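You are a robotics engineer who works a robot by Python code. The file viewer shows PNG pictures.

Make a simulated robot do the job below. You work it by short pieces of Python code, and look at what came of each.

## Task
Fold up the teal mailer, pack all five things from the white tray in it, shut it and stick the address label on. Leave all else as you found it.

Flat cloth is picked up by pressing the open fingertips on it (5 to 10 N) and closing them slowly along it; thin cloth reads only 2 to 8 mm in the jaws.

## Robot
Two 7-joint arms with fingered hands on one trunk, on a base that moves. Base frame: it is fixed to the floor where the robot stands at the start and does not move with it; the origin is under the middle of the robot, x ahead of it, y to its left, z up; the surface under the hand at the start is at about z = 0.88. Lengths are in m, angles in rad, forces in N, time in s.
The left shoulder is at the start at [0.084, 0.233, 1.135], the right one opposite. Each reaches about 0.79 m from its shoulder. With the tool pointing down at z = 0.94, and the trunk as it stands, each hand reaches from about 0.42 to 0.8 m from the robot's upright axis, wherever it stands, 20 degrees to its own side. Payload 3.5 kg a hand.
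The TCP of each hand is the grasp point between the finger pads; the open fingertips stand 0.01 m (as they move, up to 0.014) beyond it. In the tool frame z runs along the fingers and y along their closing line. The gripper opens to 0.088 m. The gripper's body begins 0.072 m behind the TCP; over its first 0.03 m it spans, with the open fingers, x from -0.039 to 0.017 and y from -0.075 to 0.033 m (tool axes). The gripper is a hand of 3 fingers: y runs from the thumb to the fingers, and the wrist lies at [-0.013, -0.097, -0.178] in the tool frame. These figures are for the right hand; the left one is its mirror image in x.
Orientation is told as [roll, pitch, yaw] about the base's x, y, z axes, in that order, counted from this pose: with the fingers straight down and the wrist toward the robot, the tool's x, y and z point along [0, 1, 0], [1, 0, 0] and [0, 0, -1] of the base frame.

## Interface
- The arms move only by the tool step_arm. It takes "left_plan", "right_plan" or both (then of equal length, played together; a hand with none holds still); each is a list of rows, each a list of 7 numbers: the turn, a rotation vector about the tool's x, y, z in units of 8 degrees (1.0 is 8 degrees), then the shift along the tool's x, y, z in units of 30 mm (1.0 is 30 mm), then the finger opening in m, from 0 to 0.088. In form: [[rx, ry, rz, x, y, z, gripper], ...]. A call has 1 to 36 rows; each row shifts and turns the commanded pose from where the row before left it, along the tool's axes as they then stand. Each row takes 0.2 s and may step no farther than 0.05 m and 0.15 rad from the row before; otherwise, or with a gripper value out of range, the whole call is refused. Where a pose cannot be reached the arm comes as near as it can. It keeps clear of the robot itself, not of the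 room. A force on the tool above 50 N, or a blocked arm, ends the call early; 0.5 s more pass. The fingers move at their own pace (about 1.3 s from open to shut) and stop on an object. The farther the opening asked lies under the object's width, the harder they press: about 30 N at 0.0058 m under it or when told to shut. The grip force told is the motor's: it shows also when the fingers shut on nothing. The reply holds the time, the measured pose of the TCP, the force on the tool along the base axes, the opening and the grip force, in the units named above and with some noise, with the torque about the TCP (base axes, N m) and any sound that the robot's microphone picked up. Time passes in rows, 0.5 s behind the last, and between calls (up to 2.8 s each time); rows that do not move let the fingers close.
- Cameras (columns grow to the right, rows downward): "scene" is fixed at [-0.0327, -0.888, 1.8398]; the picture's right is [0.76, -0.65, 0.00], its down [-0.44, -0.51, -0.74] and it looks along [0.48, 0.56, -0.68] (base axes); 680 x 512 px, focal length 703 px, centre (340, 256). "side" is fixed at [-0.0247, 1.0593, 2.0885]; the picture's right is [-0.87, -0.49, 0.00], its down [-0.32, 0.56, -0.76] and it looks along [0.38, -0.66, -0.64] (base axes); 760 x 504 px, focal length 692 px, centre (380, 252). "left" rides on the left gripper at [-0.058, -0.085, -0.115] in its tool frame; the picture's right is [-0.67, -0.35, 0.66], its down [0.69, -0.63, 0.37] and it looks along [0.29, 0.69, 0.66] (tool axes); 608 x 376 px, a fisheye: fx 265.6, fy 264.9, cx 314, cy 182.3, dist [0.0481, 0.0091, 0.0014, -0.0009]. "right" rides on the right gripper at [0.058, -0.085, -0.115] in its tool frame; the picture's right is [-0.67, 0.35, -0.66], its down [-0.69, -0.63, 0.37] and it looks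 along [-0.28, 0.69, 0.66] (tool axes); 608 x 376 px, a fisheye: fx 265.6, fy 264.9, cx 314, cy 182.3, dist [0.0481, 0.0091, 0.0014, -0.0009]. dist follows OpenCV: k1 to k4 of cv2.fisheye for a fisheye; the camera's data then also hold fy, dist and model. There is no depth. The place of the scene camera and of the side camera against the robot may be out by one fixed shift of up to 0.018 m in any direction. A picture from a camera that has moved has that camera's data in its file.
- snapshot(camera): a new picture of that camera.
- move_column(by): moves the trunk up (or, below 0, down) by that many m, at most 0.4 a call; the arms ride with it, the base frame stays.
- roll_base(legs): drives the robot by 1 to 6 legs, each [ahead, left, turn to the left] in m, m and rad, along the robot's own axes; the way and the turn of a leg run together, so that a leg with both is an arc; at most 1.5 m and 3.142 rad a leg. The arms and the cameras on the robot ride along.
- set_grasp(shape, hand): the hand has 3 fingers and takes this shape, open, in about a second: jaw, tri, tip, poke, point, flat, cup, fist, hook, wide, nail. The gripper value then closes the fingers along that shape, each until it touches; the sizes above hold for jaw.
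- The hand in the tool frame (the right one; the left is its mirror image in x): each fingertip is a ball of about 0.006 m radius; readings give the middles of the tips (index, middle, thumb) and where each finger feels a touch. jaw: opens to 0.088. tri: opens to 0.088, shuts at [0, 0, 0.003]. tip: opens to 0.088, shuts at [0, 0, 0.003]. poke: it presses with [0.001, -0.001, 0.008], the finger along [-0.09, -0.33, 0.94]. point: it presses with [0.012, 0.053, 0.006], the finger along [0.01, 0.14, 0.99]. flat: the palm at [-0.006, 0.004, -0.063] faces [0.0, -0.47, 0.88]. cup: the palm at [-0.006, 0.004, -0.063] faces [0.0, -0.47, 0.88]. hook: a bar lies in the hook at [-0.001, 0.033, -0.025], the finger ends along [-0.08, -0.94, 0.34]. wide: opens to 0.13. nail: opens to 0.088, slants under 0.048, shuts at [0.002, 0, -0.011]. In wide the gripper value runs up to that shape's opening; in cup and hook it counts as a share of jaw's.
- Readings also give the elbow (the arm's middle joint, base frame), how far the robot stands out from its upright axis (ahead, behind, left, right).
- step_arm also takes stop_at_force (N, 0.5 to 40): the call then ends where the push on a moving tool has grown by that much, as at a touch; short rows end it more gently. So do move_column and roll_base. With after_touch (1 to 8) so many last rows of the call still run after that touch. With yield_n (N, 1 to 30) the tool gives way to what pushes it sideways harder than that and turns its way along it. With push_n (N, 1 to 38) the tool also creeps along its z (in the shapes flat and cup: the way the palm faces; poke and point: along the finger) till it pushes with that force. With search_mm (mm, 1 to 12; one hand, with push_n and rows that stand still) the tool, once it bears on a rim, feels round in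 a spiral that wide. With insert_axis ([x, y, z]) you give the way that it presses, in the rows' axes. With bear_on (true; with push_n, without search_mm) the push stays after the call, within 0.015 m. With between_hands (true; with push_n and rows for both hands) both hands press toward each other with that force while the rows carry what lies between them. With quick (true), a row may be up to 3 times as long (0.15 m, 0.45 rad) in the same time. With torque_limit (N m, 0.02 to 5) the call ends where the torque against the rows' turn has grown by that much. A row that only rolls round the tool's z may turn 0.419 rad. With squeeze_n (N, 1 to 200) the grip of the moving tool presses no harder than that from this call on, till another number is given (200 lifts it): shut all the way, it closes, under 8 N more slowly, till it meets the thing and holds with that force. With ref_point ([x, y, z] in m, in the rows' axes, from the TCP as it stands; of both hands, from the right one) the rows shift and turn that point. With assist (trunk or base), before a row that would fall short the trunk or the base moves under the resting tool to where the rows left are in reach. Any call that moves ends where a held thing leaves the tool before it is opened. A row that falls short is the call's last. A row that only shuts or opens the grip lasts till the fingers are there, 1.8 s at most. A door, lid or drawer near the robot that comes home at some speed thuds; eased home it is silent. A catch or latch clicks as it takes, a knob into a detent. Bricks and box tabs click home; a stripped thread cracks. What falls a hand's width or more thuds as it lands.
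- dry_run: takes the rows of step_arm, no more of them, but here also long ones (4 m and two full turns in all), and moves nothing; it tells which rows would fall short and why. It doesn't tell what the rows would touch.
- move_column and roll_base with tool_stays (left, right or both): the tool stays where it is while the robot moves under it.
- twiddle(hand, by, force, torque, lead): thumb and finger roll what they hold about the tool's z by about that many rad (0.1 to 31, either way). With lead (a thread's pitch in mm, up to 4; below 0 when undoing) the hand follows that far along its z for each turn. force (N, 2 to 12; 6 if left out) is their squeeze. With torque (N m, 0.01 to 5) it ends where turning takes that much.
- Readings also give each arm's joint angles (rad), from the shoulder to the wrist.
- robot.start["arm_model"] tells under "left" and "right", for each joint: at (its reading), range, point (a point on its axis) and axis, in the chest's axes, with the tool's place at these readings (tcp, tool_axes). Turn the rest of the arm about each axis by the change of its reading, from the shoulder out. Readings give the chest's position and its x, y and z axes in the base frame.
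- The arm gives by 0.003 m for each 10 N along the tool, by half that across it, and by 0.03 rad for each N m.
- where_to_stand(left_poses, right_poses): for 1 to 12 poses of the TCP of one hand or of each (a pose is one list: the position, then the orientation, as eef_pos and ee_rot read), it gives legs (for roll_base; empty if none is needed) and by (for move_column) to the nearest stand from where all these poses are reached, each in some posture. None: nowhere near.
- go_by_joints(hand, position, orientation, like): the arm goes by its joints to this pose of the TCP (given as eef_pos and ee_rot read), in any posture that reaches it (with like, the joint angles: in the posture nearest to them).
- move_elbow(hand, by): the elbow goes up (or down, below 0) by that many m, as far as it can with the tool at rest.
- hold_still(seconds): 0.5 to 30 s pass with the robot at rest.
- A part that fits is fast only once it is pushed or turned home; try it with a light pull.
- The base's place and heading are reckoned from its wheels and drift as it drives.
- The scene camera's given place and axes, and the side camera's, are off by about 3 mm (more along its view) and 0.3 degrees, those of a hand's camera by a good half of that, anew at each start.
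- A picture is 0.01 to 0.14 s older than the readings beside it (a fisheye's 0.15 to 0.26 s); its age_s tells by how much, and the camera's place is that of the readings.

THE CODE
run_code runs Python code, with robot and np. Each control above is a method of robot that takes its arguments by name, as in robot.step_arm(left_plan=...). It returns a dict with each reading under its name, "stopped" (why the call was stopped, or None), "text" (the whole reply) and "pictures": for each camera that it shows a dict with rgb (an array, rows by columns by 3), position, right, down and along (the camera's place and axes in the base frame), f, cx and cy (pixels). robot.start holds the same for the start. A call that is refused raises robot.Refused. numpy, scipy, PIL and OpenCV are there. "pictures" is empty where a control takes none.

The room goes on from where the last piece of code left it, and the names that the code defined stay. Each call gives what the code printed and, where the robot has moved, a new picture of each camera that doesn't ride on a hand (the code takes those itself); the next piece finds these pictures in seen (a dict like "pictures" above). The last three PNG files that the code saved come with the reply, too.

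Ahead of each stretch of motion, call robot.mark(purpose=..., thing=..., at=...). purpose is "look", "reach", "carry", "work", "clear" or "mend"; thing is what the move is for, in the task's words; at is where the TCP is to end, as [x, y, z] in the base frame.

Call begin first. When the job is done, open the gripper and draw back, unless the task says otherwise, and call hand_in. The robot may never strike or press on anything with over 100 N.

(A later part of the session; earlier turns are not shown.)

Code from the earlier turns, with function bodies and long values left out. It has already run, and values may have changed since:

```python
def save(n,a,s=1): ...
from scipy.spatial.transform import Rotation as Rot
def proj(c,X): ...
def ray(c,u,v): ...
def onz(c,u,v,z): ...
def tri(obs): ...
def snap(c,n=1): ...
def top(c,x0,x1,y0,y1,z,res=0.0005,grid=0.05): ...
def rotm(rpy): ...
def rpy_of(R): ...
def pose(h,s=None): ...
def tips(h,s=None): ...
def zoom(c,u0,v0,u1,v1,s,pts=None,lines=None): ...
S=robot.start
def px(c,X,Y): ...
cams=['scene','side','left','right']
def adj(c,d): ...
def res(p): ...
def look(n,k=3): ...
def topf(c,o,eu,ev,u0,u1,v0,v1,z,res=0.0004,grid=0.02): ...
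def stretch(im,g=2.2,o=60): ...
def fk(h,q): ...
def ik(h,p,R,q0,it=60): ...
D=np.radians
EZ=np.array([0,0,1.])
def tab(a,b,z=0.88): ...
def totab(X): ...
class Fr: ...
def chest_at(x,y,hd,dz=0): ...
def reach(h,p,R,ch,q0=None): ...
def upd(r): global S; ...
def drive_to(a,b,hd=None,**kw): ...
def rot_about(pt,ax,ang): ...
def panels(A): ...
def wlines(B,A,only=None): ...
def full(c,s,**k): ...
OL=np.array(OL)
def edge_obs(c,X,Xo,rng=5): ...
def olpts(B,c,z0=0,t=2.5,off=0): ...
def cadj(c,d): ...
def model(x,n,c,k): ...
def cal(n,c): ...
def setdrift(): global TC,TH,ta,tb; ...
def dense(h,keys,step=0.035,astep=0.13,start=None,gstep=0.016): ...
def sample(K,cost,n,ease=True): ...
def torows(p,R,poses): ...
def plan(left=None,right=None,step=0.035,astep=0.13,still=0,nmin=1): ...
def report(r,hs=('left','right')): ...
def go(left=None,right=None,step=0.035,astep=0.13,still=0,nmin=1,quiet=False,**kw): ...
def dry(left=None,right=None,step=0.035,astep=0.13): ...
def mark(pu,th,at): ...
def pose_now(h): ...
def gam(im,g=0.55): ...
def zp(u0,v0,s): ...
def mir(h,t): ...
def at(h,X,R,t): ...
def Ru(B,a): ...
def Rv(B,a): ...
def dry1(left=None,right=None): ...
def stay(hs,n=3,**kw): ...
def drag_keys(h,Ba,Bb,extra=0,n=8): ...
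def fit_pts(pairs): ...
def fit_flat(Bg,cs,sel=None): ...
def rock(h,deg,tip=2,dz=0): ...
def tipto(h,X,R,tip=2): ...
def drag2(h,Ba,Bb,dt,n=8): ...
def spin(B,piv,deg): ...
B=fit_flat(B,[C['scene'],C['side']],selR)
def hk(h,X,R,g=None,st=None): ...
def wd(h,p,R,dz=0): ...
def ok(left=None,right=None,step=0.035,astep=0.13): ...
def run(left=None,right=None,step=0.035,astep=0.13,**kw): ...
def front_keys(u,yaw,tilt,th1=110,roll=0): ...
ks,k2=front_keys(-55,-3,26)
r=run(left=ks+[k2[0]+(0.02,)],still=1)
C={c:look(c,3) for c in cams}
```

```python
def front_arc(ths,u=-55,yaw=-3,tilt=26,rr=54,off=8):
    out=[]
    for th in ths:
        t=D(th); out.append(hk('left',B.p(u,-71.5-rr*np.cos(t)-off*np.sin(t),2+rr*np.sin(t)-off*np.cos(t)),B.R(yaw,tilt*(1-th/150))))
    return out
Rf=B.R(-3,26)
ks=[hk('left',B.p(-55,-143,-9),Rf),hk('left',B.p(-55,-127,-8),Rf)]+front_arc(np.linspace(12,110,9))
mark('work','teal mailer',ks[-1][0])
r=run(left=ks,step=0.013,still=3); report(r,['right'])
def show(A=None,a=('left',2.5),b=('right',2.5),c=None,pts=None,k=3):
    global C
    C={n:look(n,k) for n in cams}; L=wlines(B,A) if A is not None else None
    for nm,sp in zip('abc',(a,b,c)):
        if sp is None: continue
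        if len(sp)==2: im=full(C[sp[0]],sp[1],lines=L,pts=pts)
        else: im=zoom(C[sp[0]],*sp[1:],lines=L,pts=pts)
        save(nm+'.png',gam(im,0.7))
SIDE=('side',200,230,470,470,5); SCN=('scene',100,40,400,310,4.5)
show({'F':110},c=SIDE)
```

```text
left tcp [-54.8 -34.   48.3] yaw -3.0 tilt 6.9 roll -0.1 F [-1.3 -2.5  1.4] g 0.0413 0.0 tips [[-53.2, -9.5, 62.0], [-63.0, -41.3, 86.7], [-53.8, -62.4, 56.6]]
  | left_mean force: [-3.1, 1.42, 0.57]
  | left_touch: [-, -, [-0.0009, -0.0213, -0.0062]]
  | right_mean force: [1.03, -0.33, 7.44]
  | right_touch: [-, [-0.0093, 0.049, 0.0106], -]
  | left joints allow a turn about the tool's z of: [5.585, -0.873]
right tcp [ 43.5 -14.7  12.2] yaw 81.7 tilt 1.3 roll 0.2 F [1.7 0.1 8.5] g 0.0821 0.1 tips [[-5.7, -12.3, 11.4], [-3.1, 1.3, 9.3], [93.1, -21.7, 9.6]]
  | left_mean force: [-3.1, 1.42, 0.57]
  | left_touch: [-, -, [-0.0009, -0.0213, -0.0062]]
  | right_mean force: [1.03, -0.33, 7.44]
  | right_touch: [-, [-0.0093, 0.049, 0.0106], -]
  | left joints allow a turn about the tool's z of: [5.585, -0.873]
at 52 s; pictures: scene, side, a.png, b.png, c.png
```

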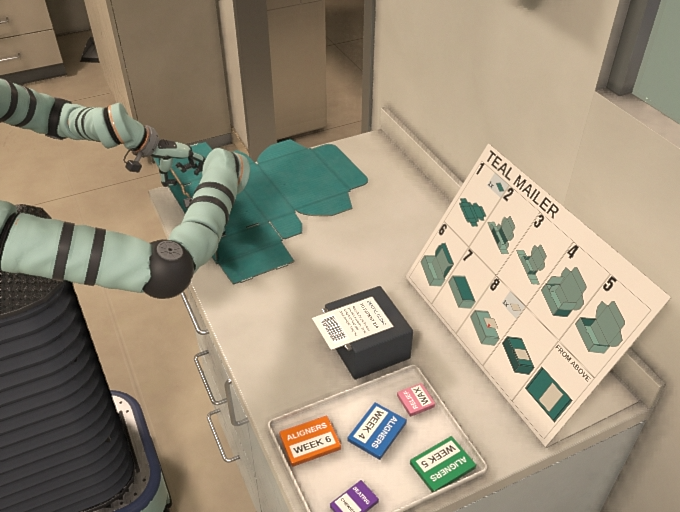

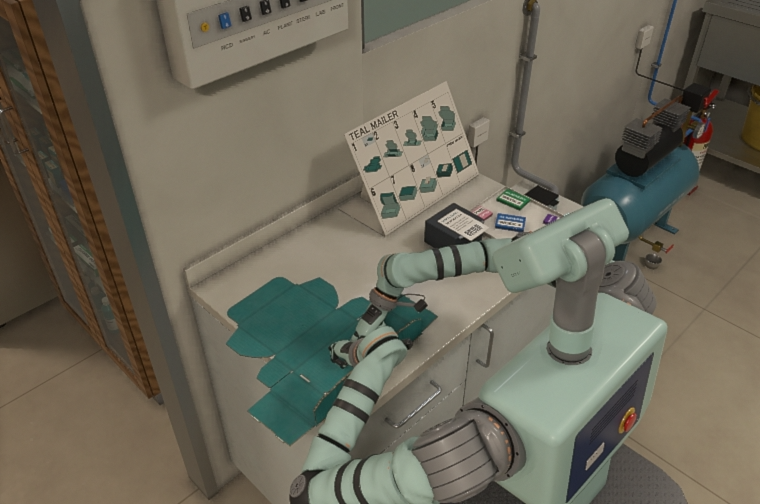

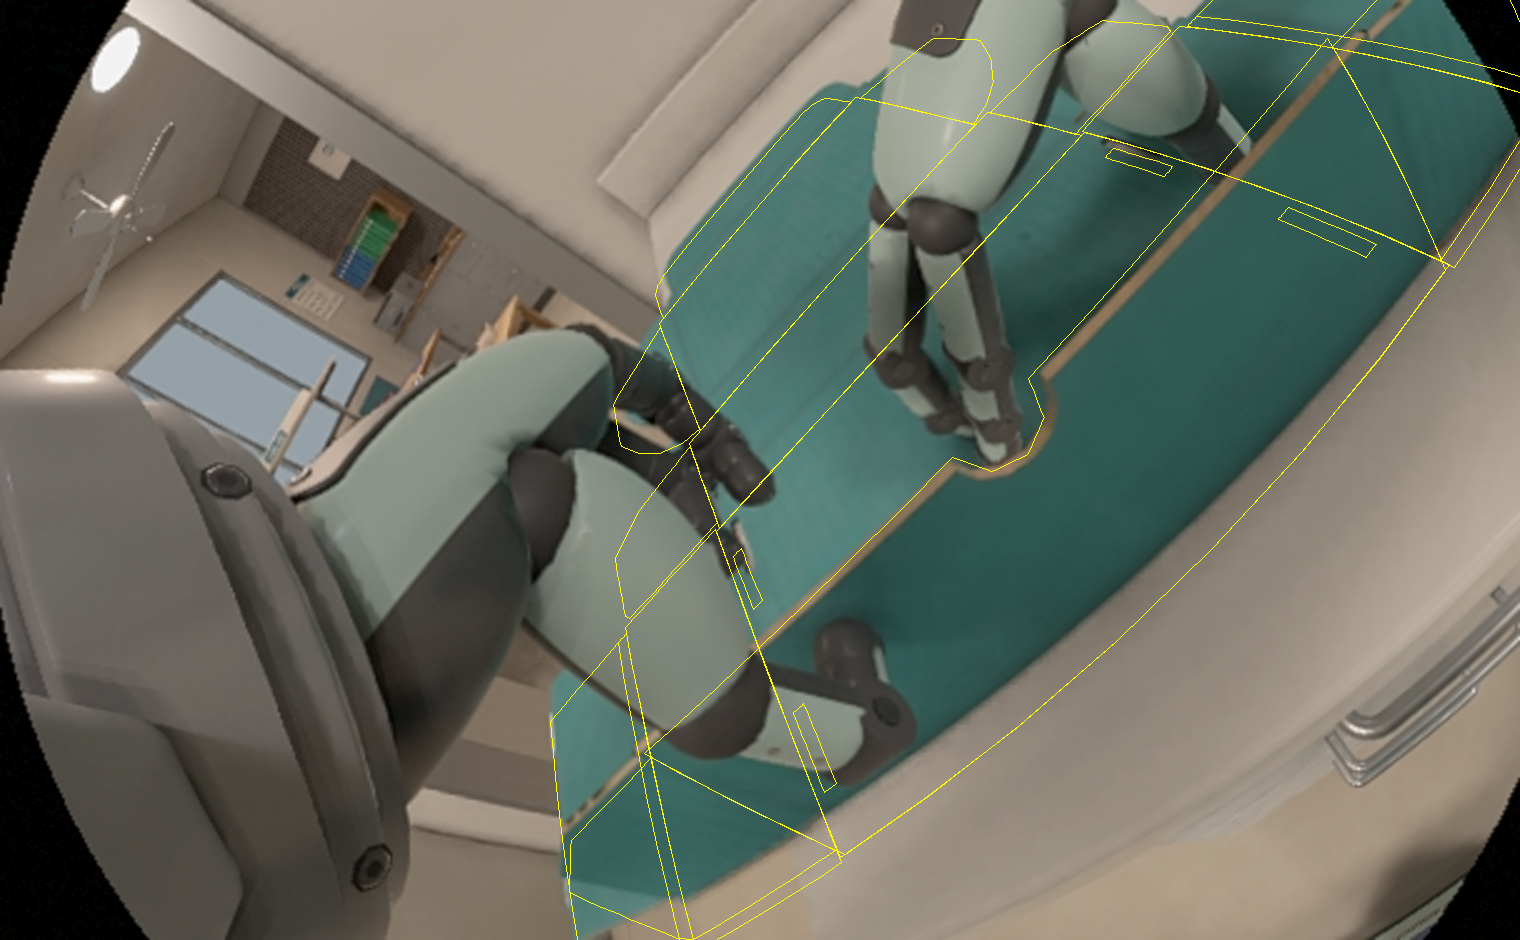

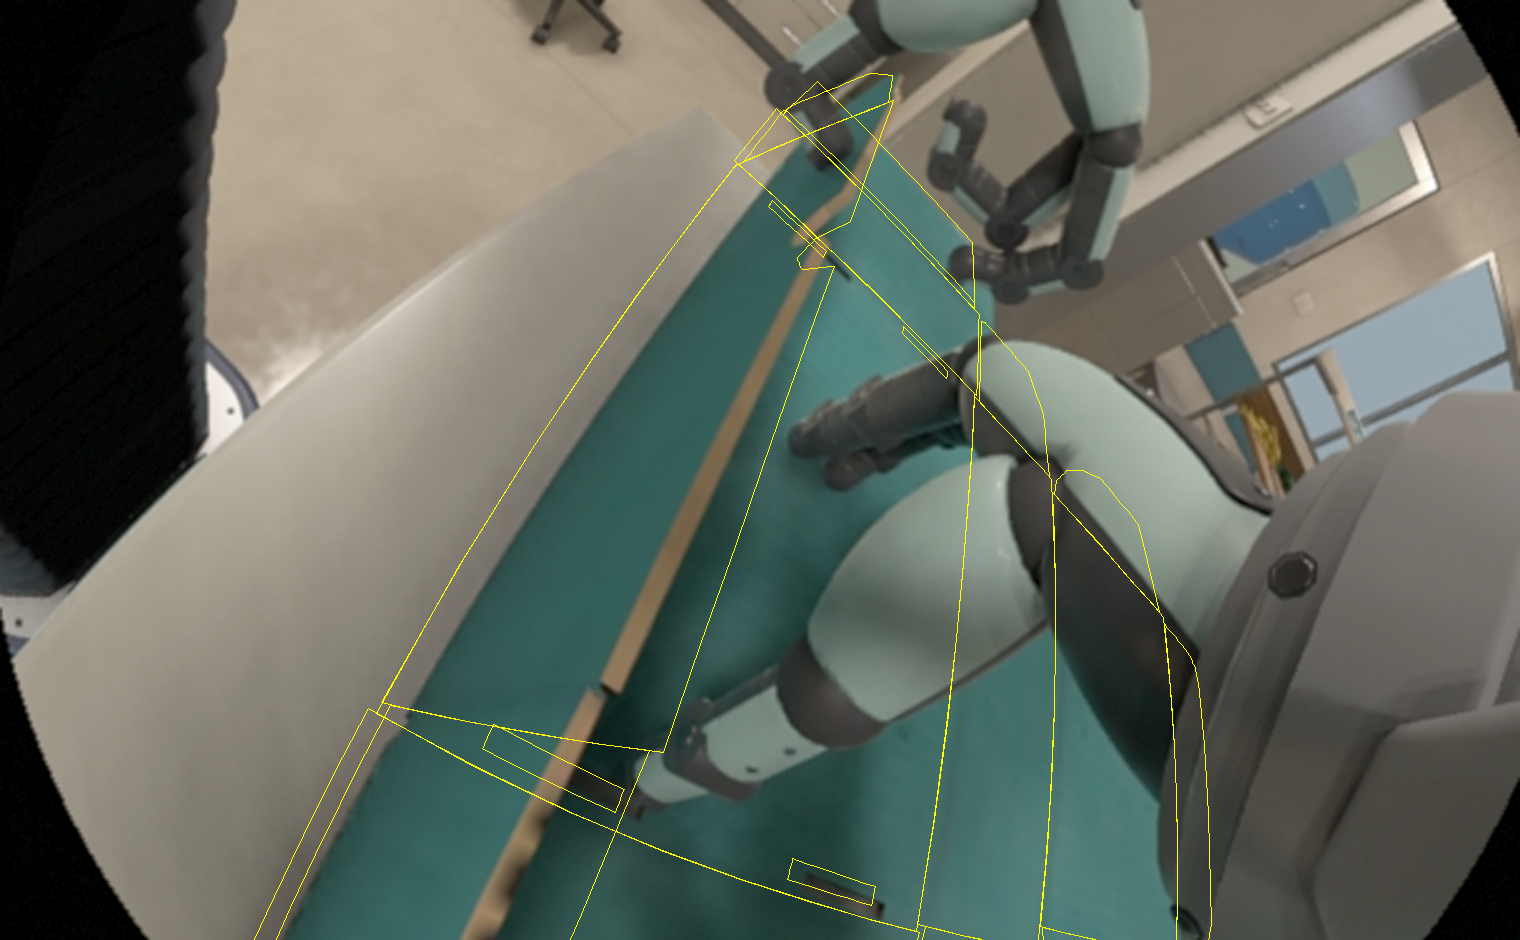

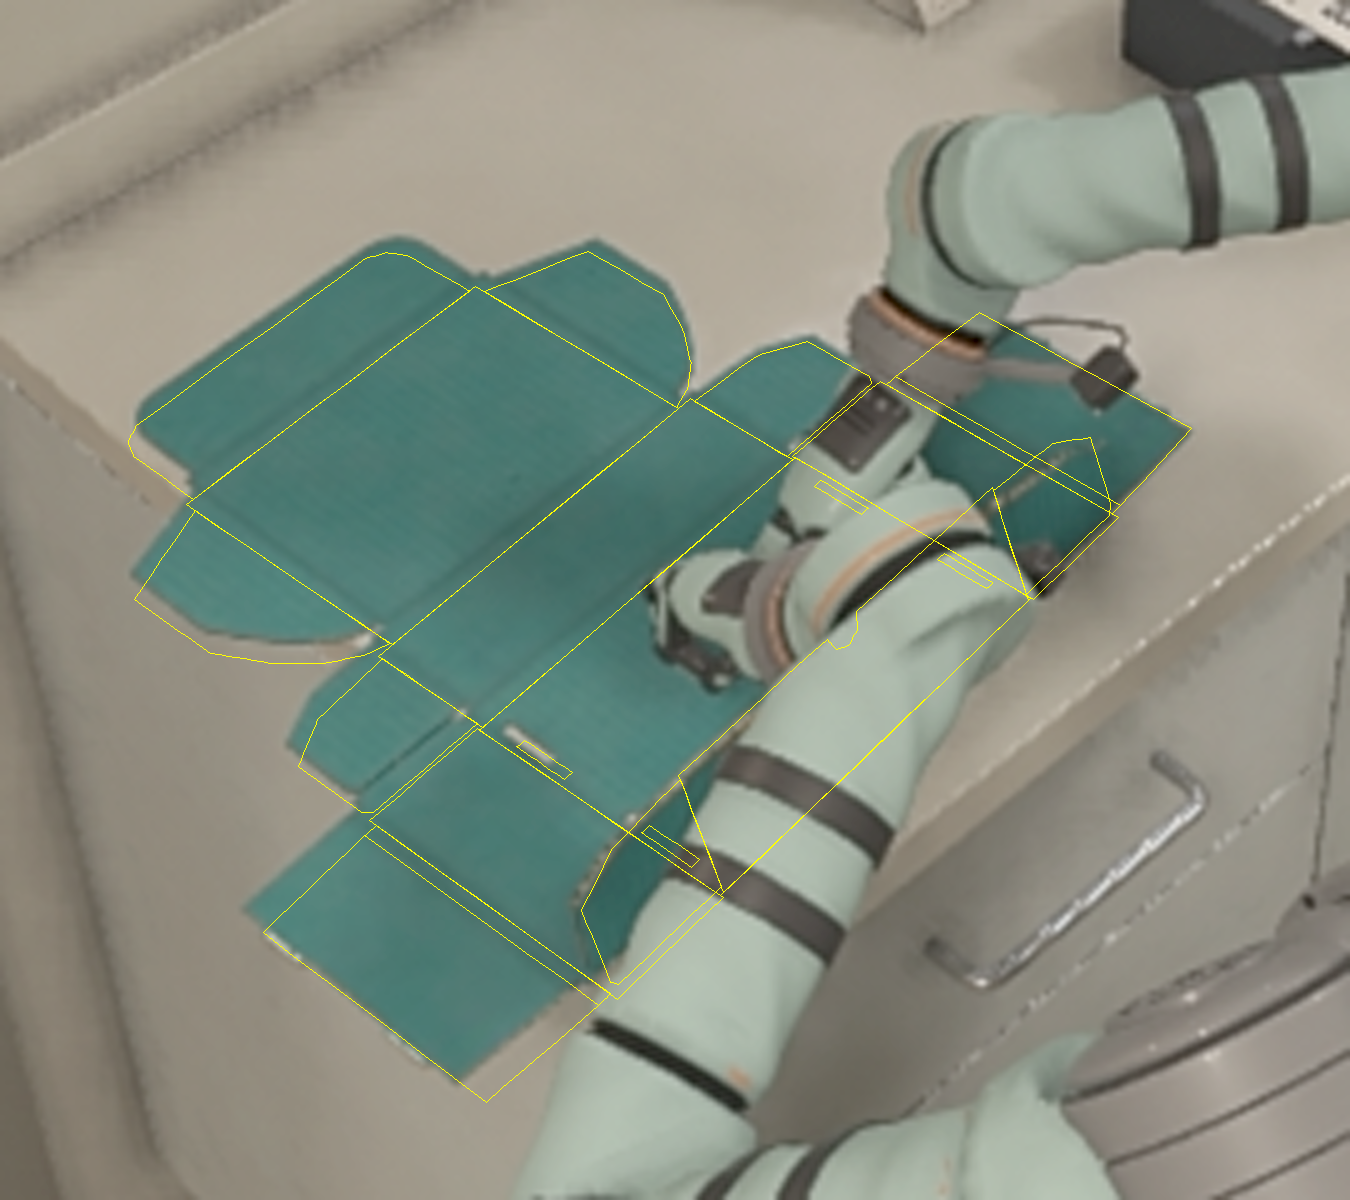

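```python
selB=(OL[:,1]>-70)
B=fit_flat(fit_flat(Fr(B.o+B.v*0.005,B.hd-D(1)),[C['scene'],C['side']],selB),[C['scene'],C['side']],selB); report(S)
def wall_angle(h,hv=-71.5,sg=-1):
    t=B.inv(tips(h)[2]); dv,dw=(t[1]-hv)*sg,t[2]-2; r=np.hypot(dv,dw); return np.degrees(np.arctan2(dw,dv)+np.arcsin(8/r)),r
print(wall_angle('left'))
p_,R_=pose('right')
ks=front_arc([88,72],rr=54)
r=run(left=ks,right=[(p_-EZ*0.003,R_)],step=0.013,still=4); print(wall_angle('left'))
show({'F':72})
```

```text
fit [114, 131] 0.2 [0.1177 0.1228 0.88  ] 4.09
fit [114, 131] 0.2 [0.1177 0.1228 0.88  ] 4.08
left tcp [-53.4 -43.2  48.3] yaw -1.0 tilt 6.9 roll -0.1 F [-1.2 -2.5  1.4] g 0.0413 0.0 tips [[-52.6, -18.6, 62.0], [-61.3, -50.8, 86.7], [-51.4, -71.5, 56.6]]
right tcp [ 44.2 -20.4  12.2] yaw 83.7 tilt 1.3 roll 0.2 F [1.7 0.2 8.5] g 0.0821 0.1 tips [[-5.1, -19.8, 11.4], [-3.0, -6.1, 9.3], [94.0, -25.7, 9.6]]
  | left_mean force: [-3.1, 1.42, 0.57]
  | left_touch: [-, -, [-0.0009, -0.0213, -0.0062]]
  | right_mean force: [1.03, -0.33, 7.44]
  | right_touch: [-, [-0.0093, 0.049, 0.0106], -]
  | left joints allow a turn about the tool's z of: [5.585, -0.873]
(np.float64(98.41236600005573), np.float64(54.645826490754104))
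left tcp [-55.2 -66.1  41.5] yaw -2.9 tilt 13.3 roll 0.0 F [ 0.3 -1.7 -0.5] g 0.041 0.0 tips [[-53.6, -43.3, 57.8], [-63.5, -77.7, 78.8], [-54.4, -94.8, 47.0]]
right tcp [ 43.8 -20.   11.6] yaw 83.5 tilt 1.4 roll 0.1 F [ 0.1  2.4 12.6] g 0.0799 0.0 tips [[-5.5, -19.2, 10.9], [-5.2, -5.7, 9.9], [90.5, -26.8, 9.4]]
  | left_mean force: [-0.89, 0.1, -0.12]
  | left_touch: [-, -, [-0.0018, -0.0225, -0.012]]
  | right_mean force: [1.7, -1.11, 11.46]
  | right_touch: [-, [-0.0083, 0.0523, 0.0102], [0.0031, -0.0506, 0.0067]]
  | left joints allow a turn about the tool's z of: [5.585, -1.047]
  | right joints allow a turn about the tool's z of: [2.269, -1.396]
(np.float64(71.75441477821514), np.float64(50.642970413554664))
at 59 s; pictures: scene, side, a.png, b.png
```

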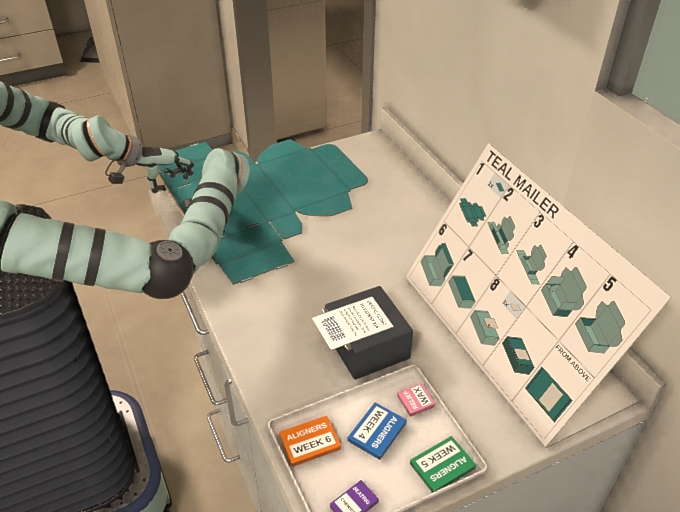

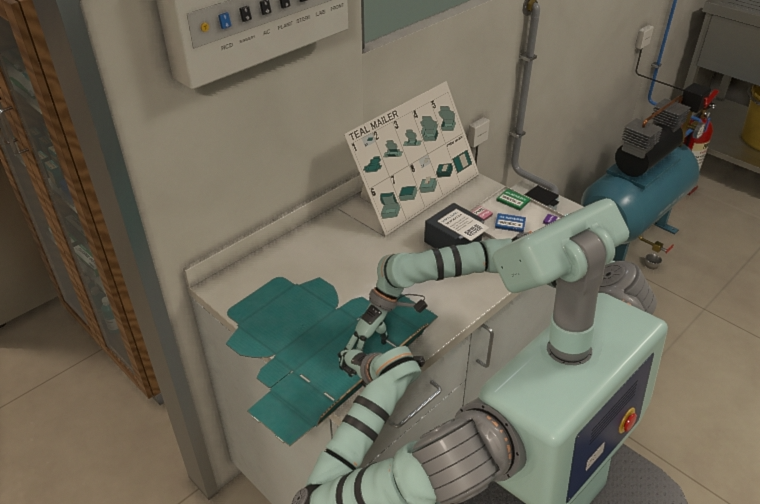

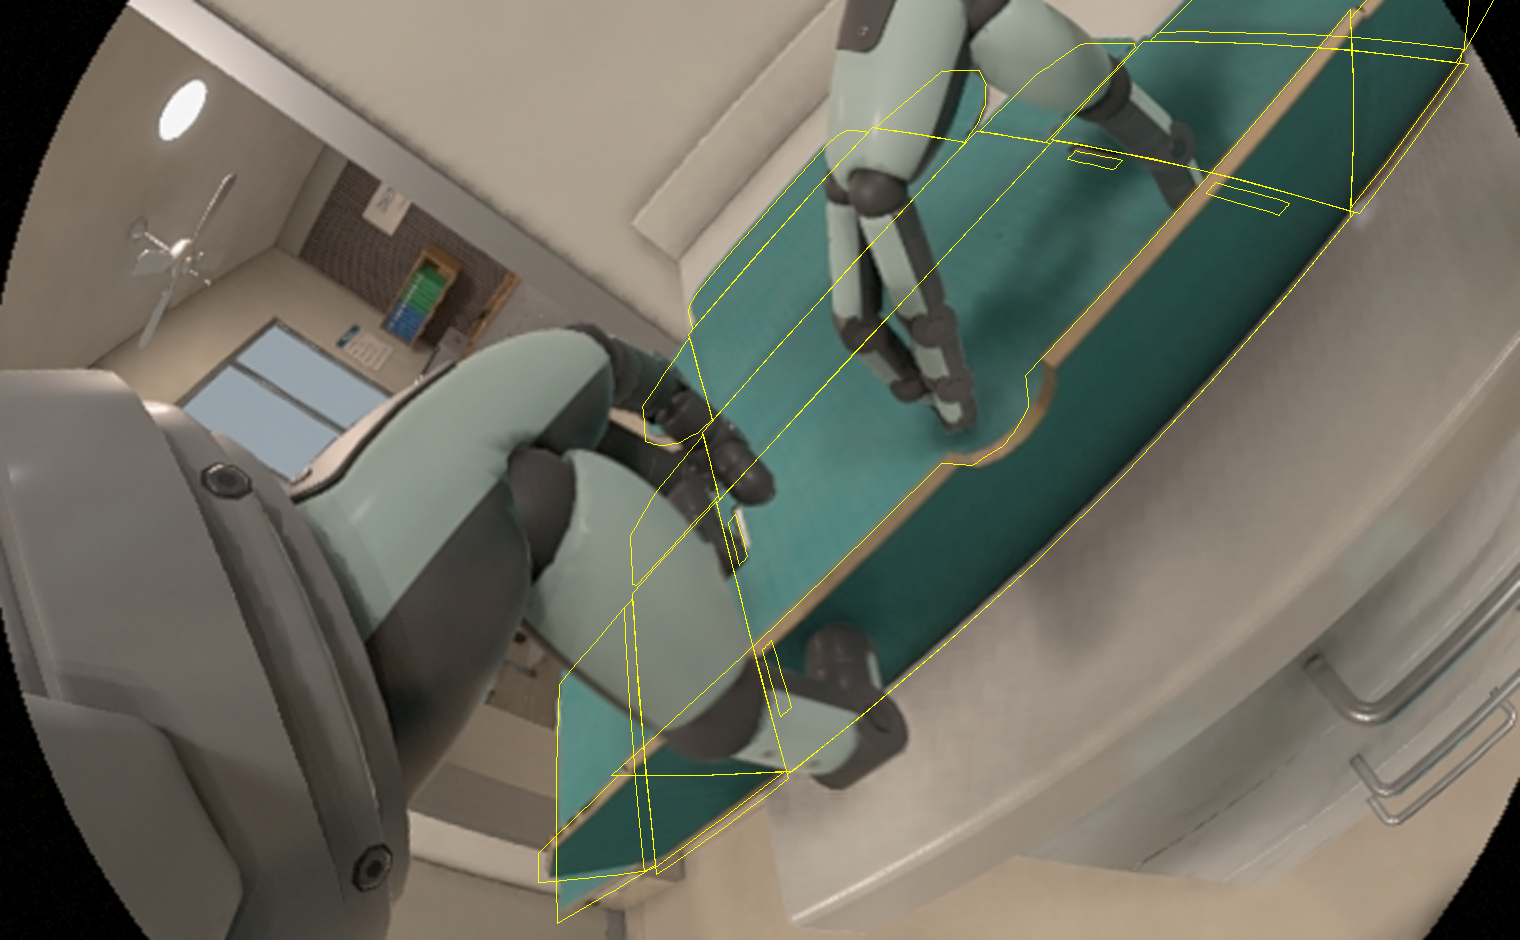

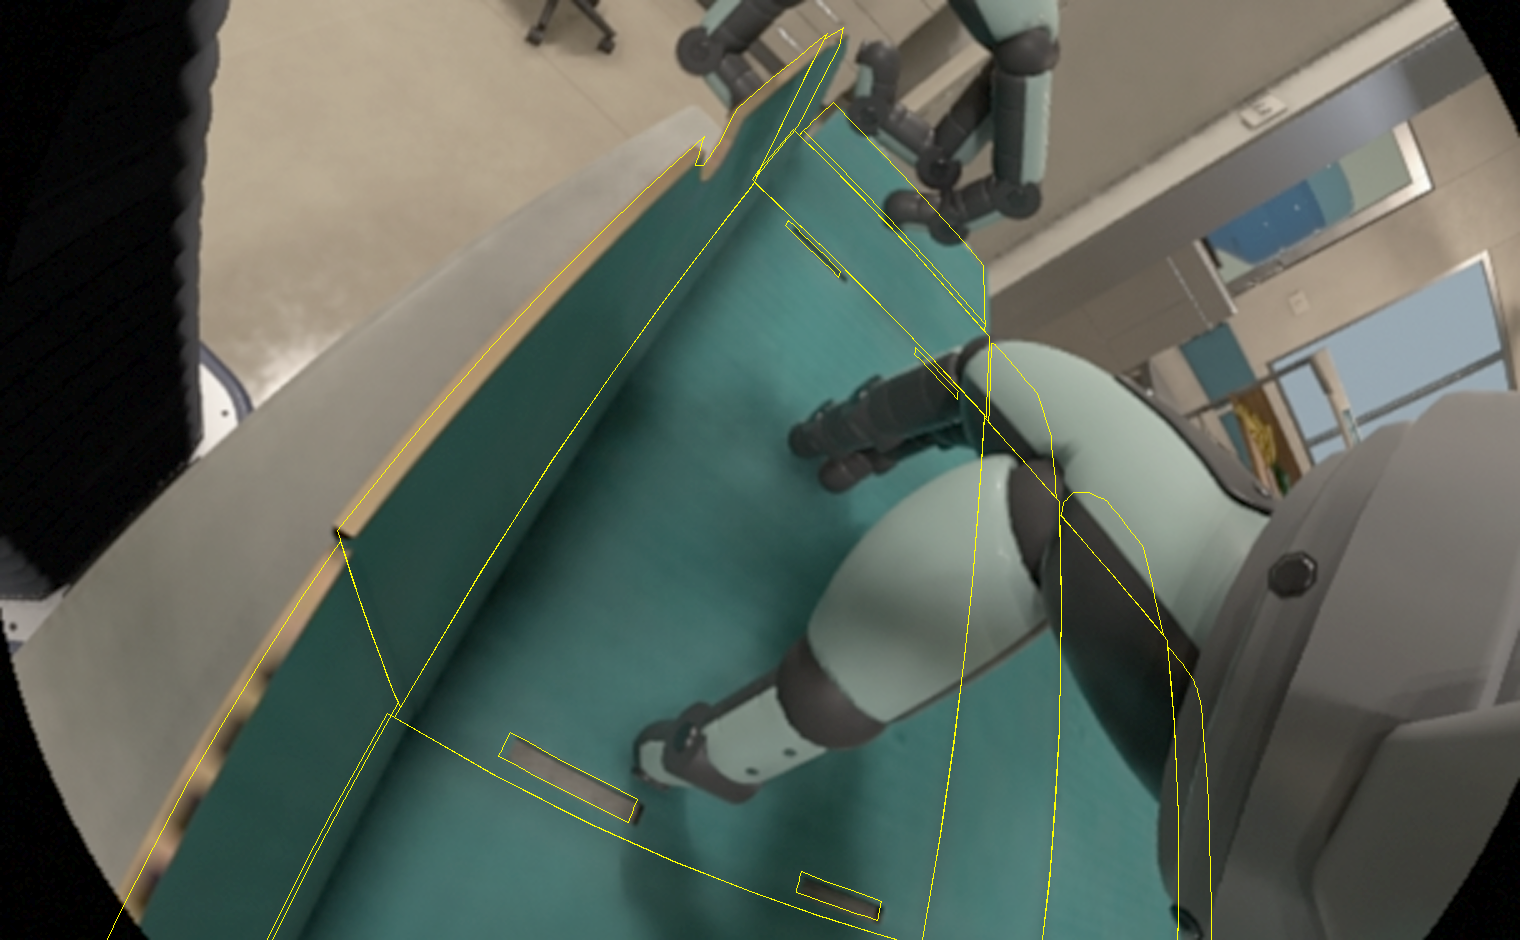

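```python
def lean(h,deg,dz=0):
    p,R=pose(h); T=tips(h); ax=T[2]-T[1]; ax/=np.linalg.norm(ax)
    if ax@B.u<0: ax=-ax
    Q=Rot.from_rotvec(ax*D(deg)).as_matrix()   # + : top of the hand toward the robot
    return (T[1]+Q@(p-T[1])+dz*EZ,Q@R,None)
kr=lean('right',-12,-0.0008)
ks=front_arc([90,105,117,126],u=-50,rr=55)
mark('work','teal mailer',ks[-1][0])
r=run(left=ks,right=[kr,kr+(1,)],step=0.011,still=3); print(wall_angle('left'))
show({'F':122})
B=fit_flat(B,[C['scene'],C['side']],selB); print(wall_angle('left'))
```

```text
left tcp [-49.3 -19.8  44.9] yaw -3.2 tilt 4.4 roll -0.2 F [ 1.2 -3.8  0. ] g 0.0417 0.0 tips [[-47.5, 5.2, 57.4], [-57.4, -25.5, 83.6], [-46.8, -47.2, 55.3]]
right tcp [ 45.5 -18.1  13.1] yaw 82.9 tilt 2.2 roll 12.1 F [ 1.7  5.3 12.9] g 0.0793 0.0 tips [[-3.7, -17.1, 14.2], [-4.2, -3.5, 10.6], [92.7, -25.0, 10.8]]
  | left_mean force: [-3.8, 0.41, 0.65]
  | left_touch: [-, -, [-0.0024, -0.0234, -0.0051]]
  | right_mean force: [4.4, -2.33, 13.5]
  | right_touch: [-, [-0.0127, 0.0543, 0.0089], [-0.0042, -0.0529, 0.0061]]
  | left joints allow a turn about the tool's z of: [5.411, -1.047]
  | right joints allow a turn about the tool's z of: [1.92, -0.698]
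(np.float64(122.37424874803992), np.float64(58.566277525516206))
fit [123, 128] 0.21 [0.1172 0.1249 0.88  ] 3.68
(np.float64(120.35854057693636), np.float64(57.62267217685079))
at 64 s; pictures: scene, side, a.png, b.png
```

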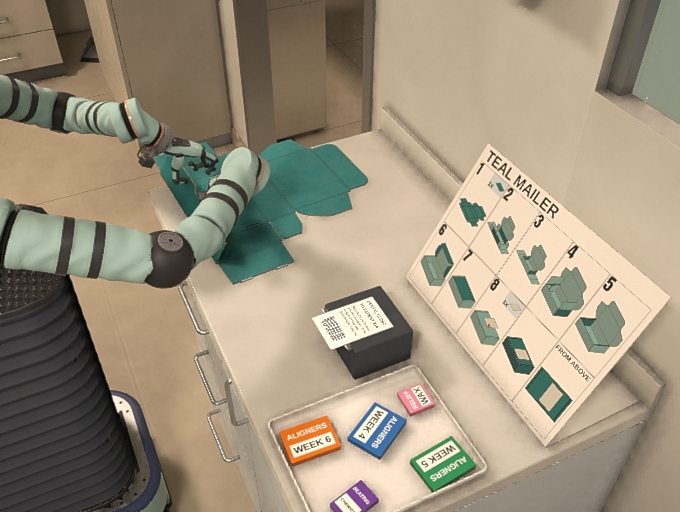

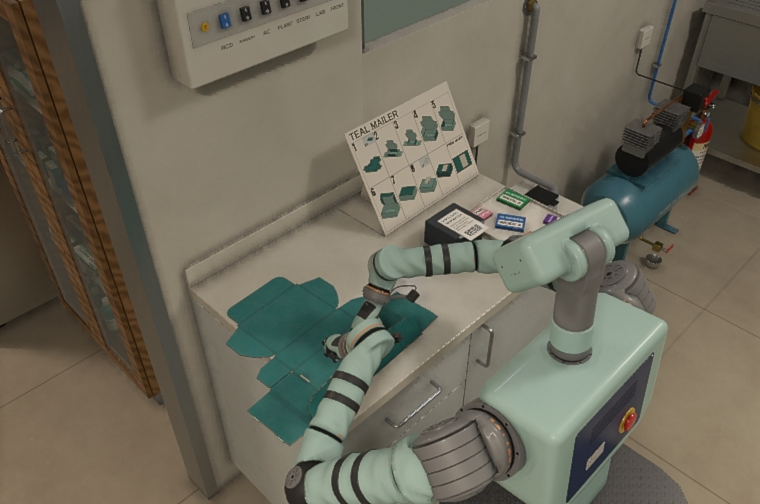

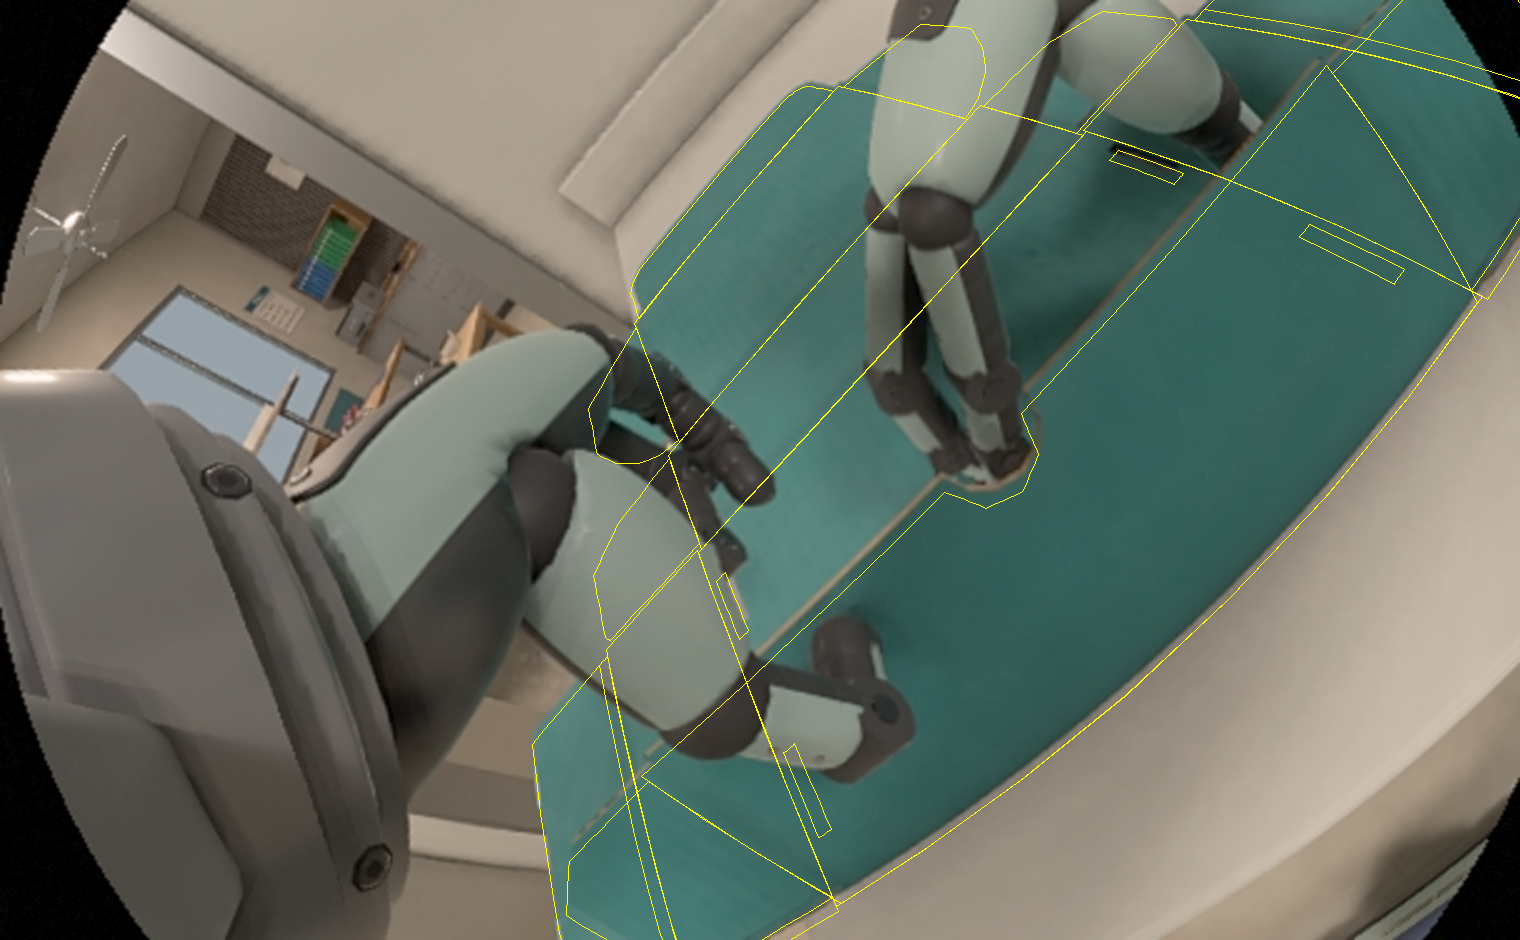

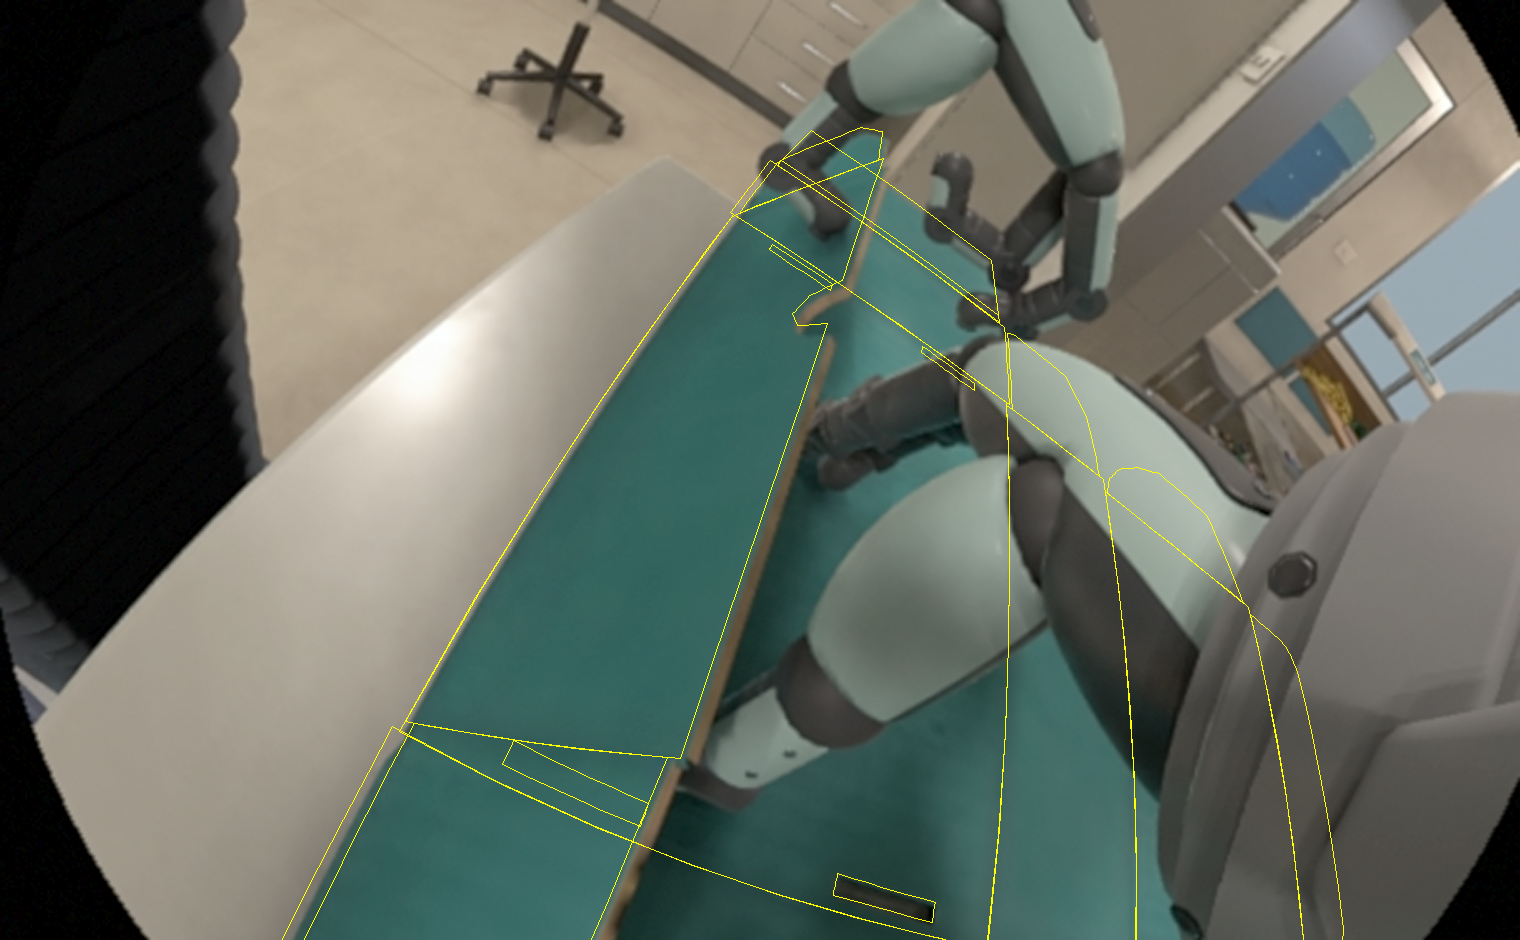

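```python
ks=front_arc([105,88,76],u=-52,rr=56)+[hk('left',B.p(-75,-96,88),B.R(-15,12),None,0.03)]
mark('clear','teal mailer',ks[-1][0])
r=run(left=ks,step=0.016,still=1); report(r,['right'])
show({'F':88},c=SIDE)
```

```text
left tcp [-70.3 -66.3  81.8] yaw -14.8 tilt 11.9 roll 0.3 F [ 0.8 -0.   0.1] g 0.0403 0.0 tips [[-64.0, -43.9, 97.5], [-80.4, -75.1, 119.5], [-76.8, -93.4, 87.0]]
  | right_touch: [-, [-0.014, 0.0525, 0.0103], [-0.0042, -0.0513, 0.0071]]
  | left joints allow a turn about the tool's z of: [5.411, -1.047]
right tcp [ 44.2 -19.7  12.7] yaw 83.4 tilt 2.6 roll 12.1 F [ 0.7  2.8 14.5] g 0.0778 0.1 tips [[-5.1, -19.2, 14.1], [-4.2, -5.6, 10.5], [91.4, -25.1, 9.4]]
  | right_touch: [-, [-0.014, 0.0525, 0.0103], [-0.0042, -0.0513, 0.0071]]
  | left joints allow a turn about the tool's z of: [5.411, -1.047]
at 68 s; pictures: scene, side, a.png, b.png, c.png
```

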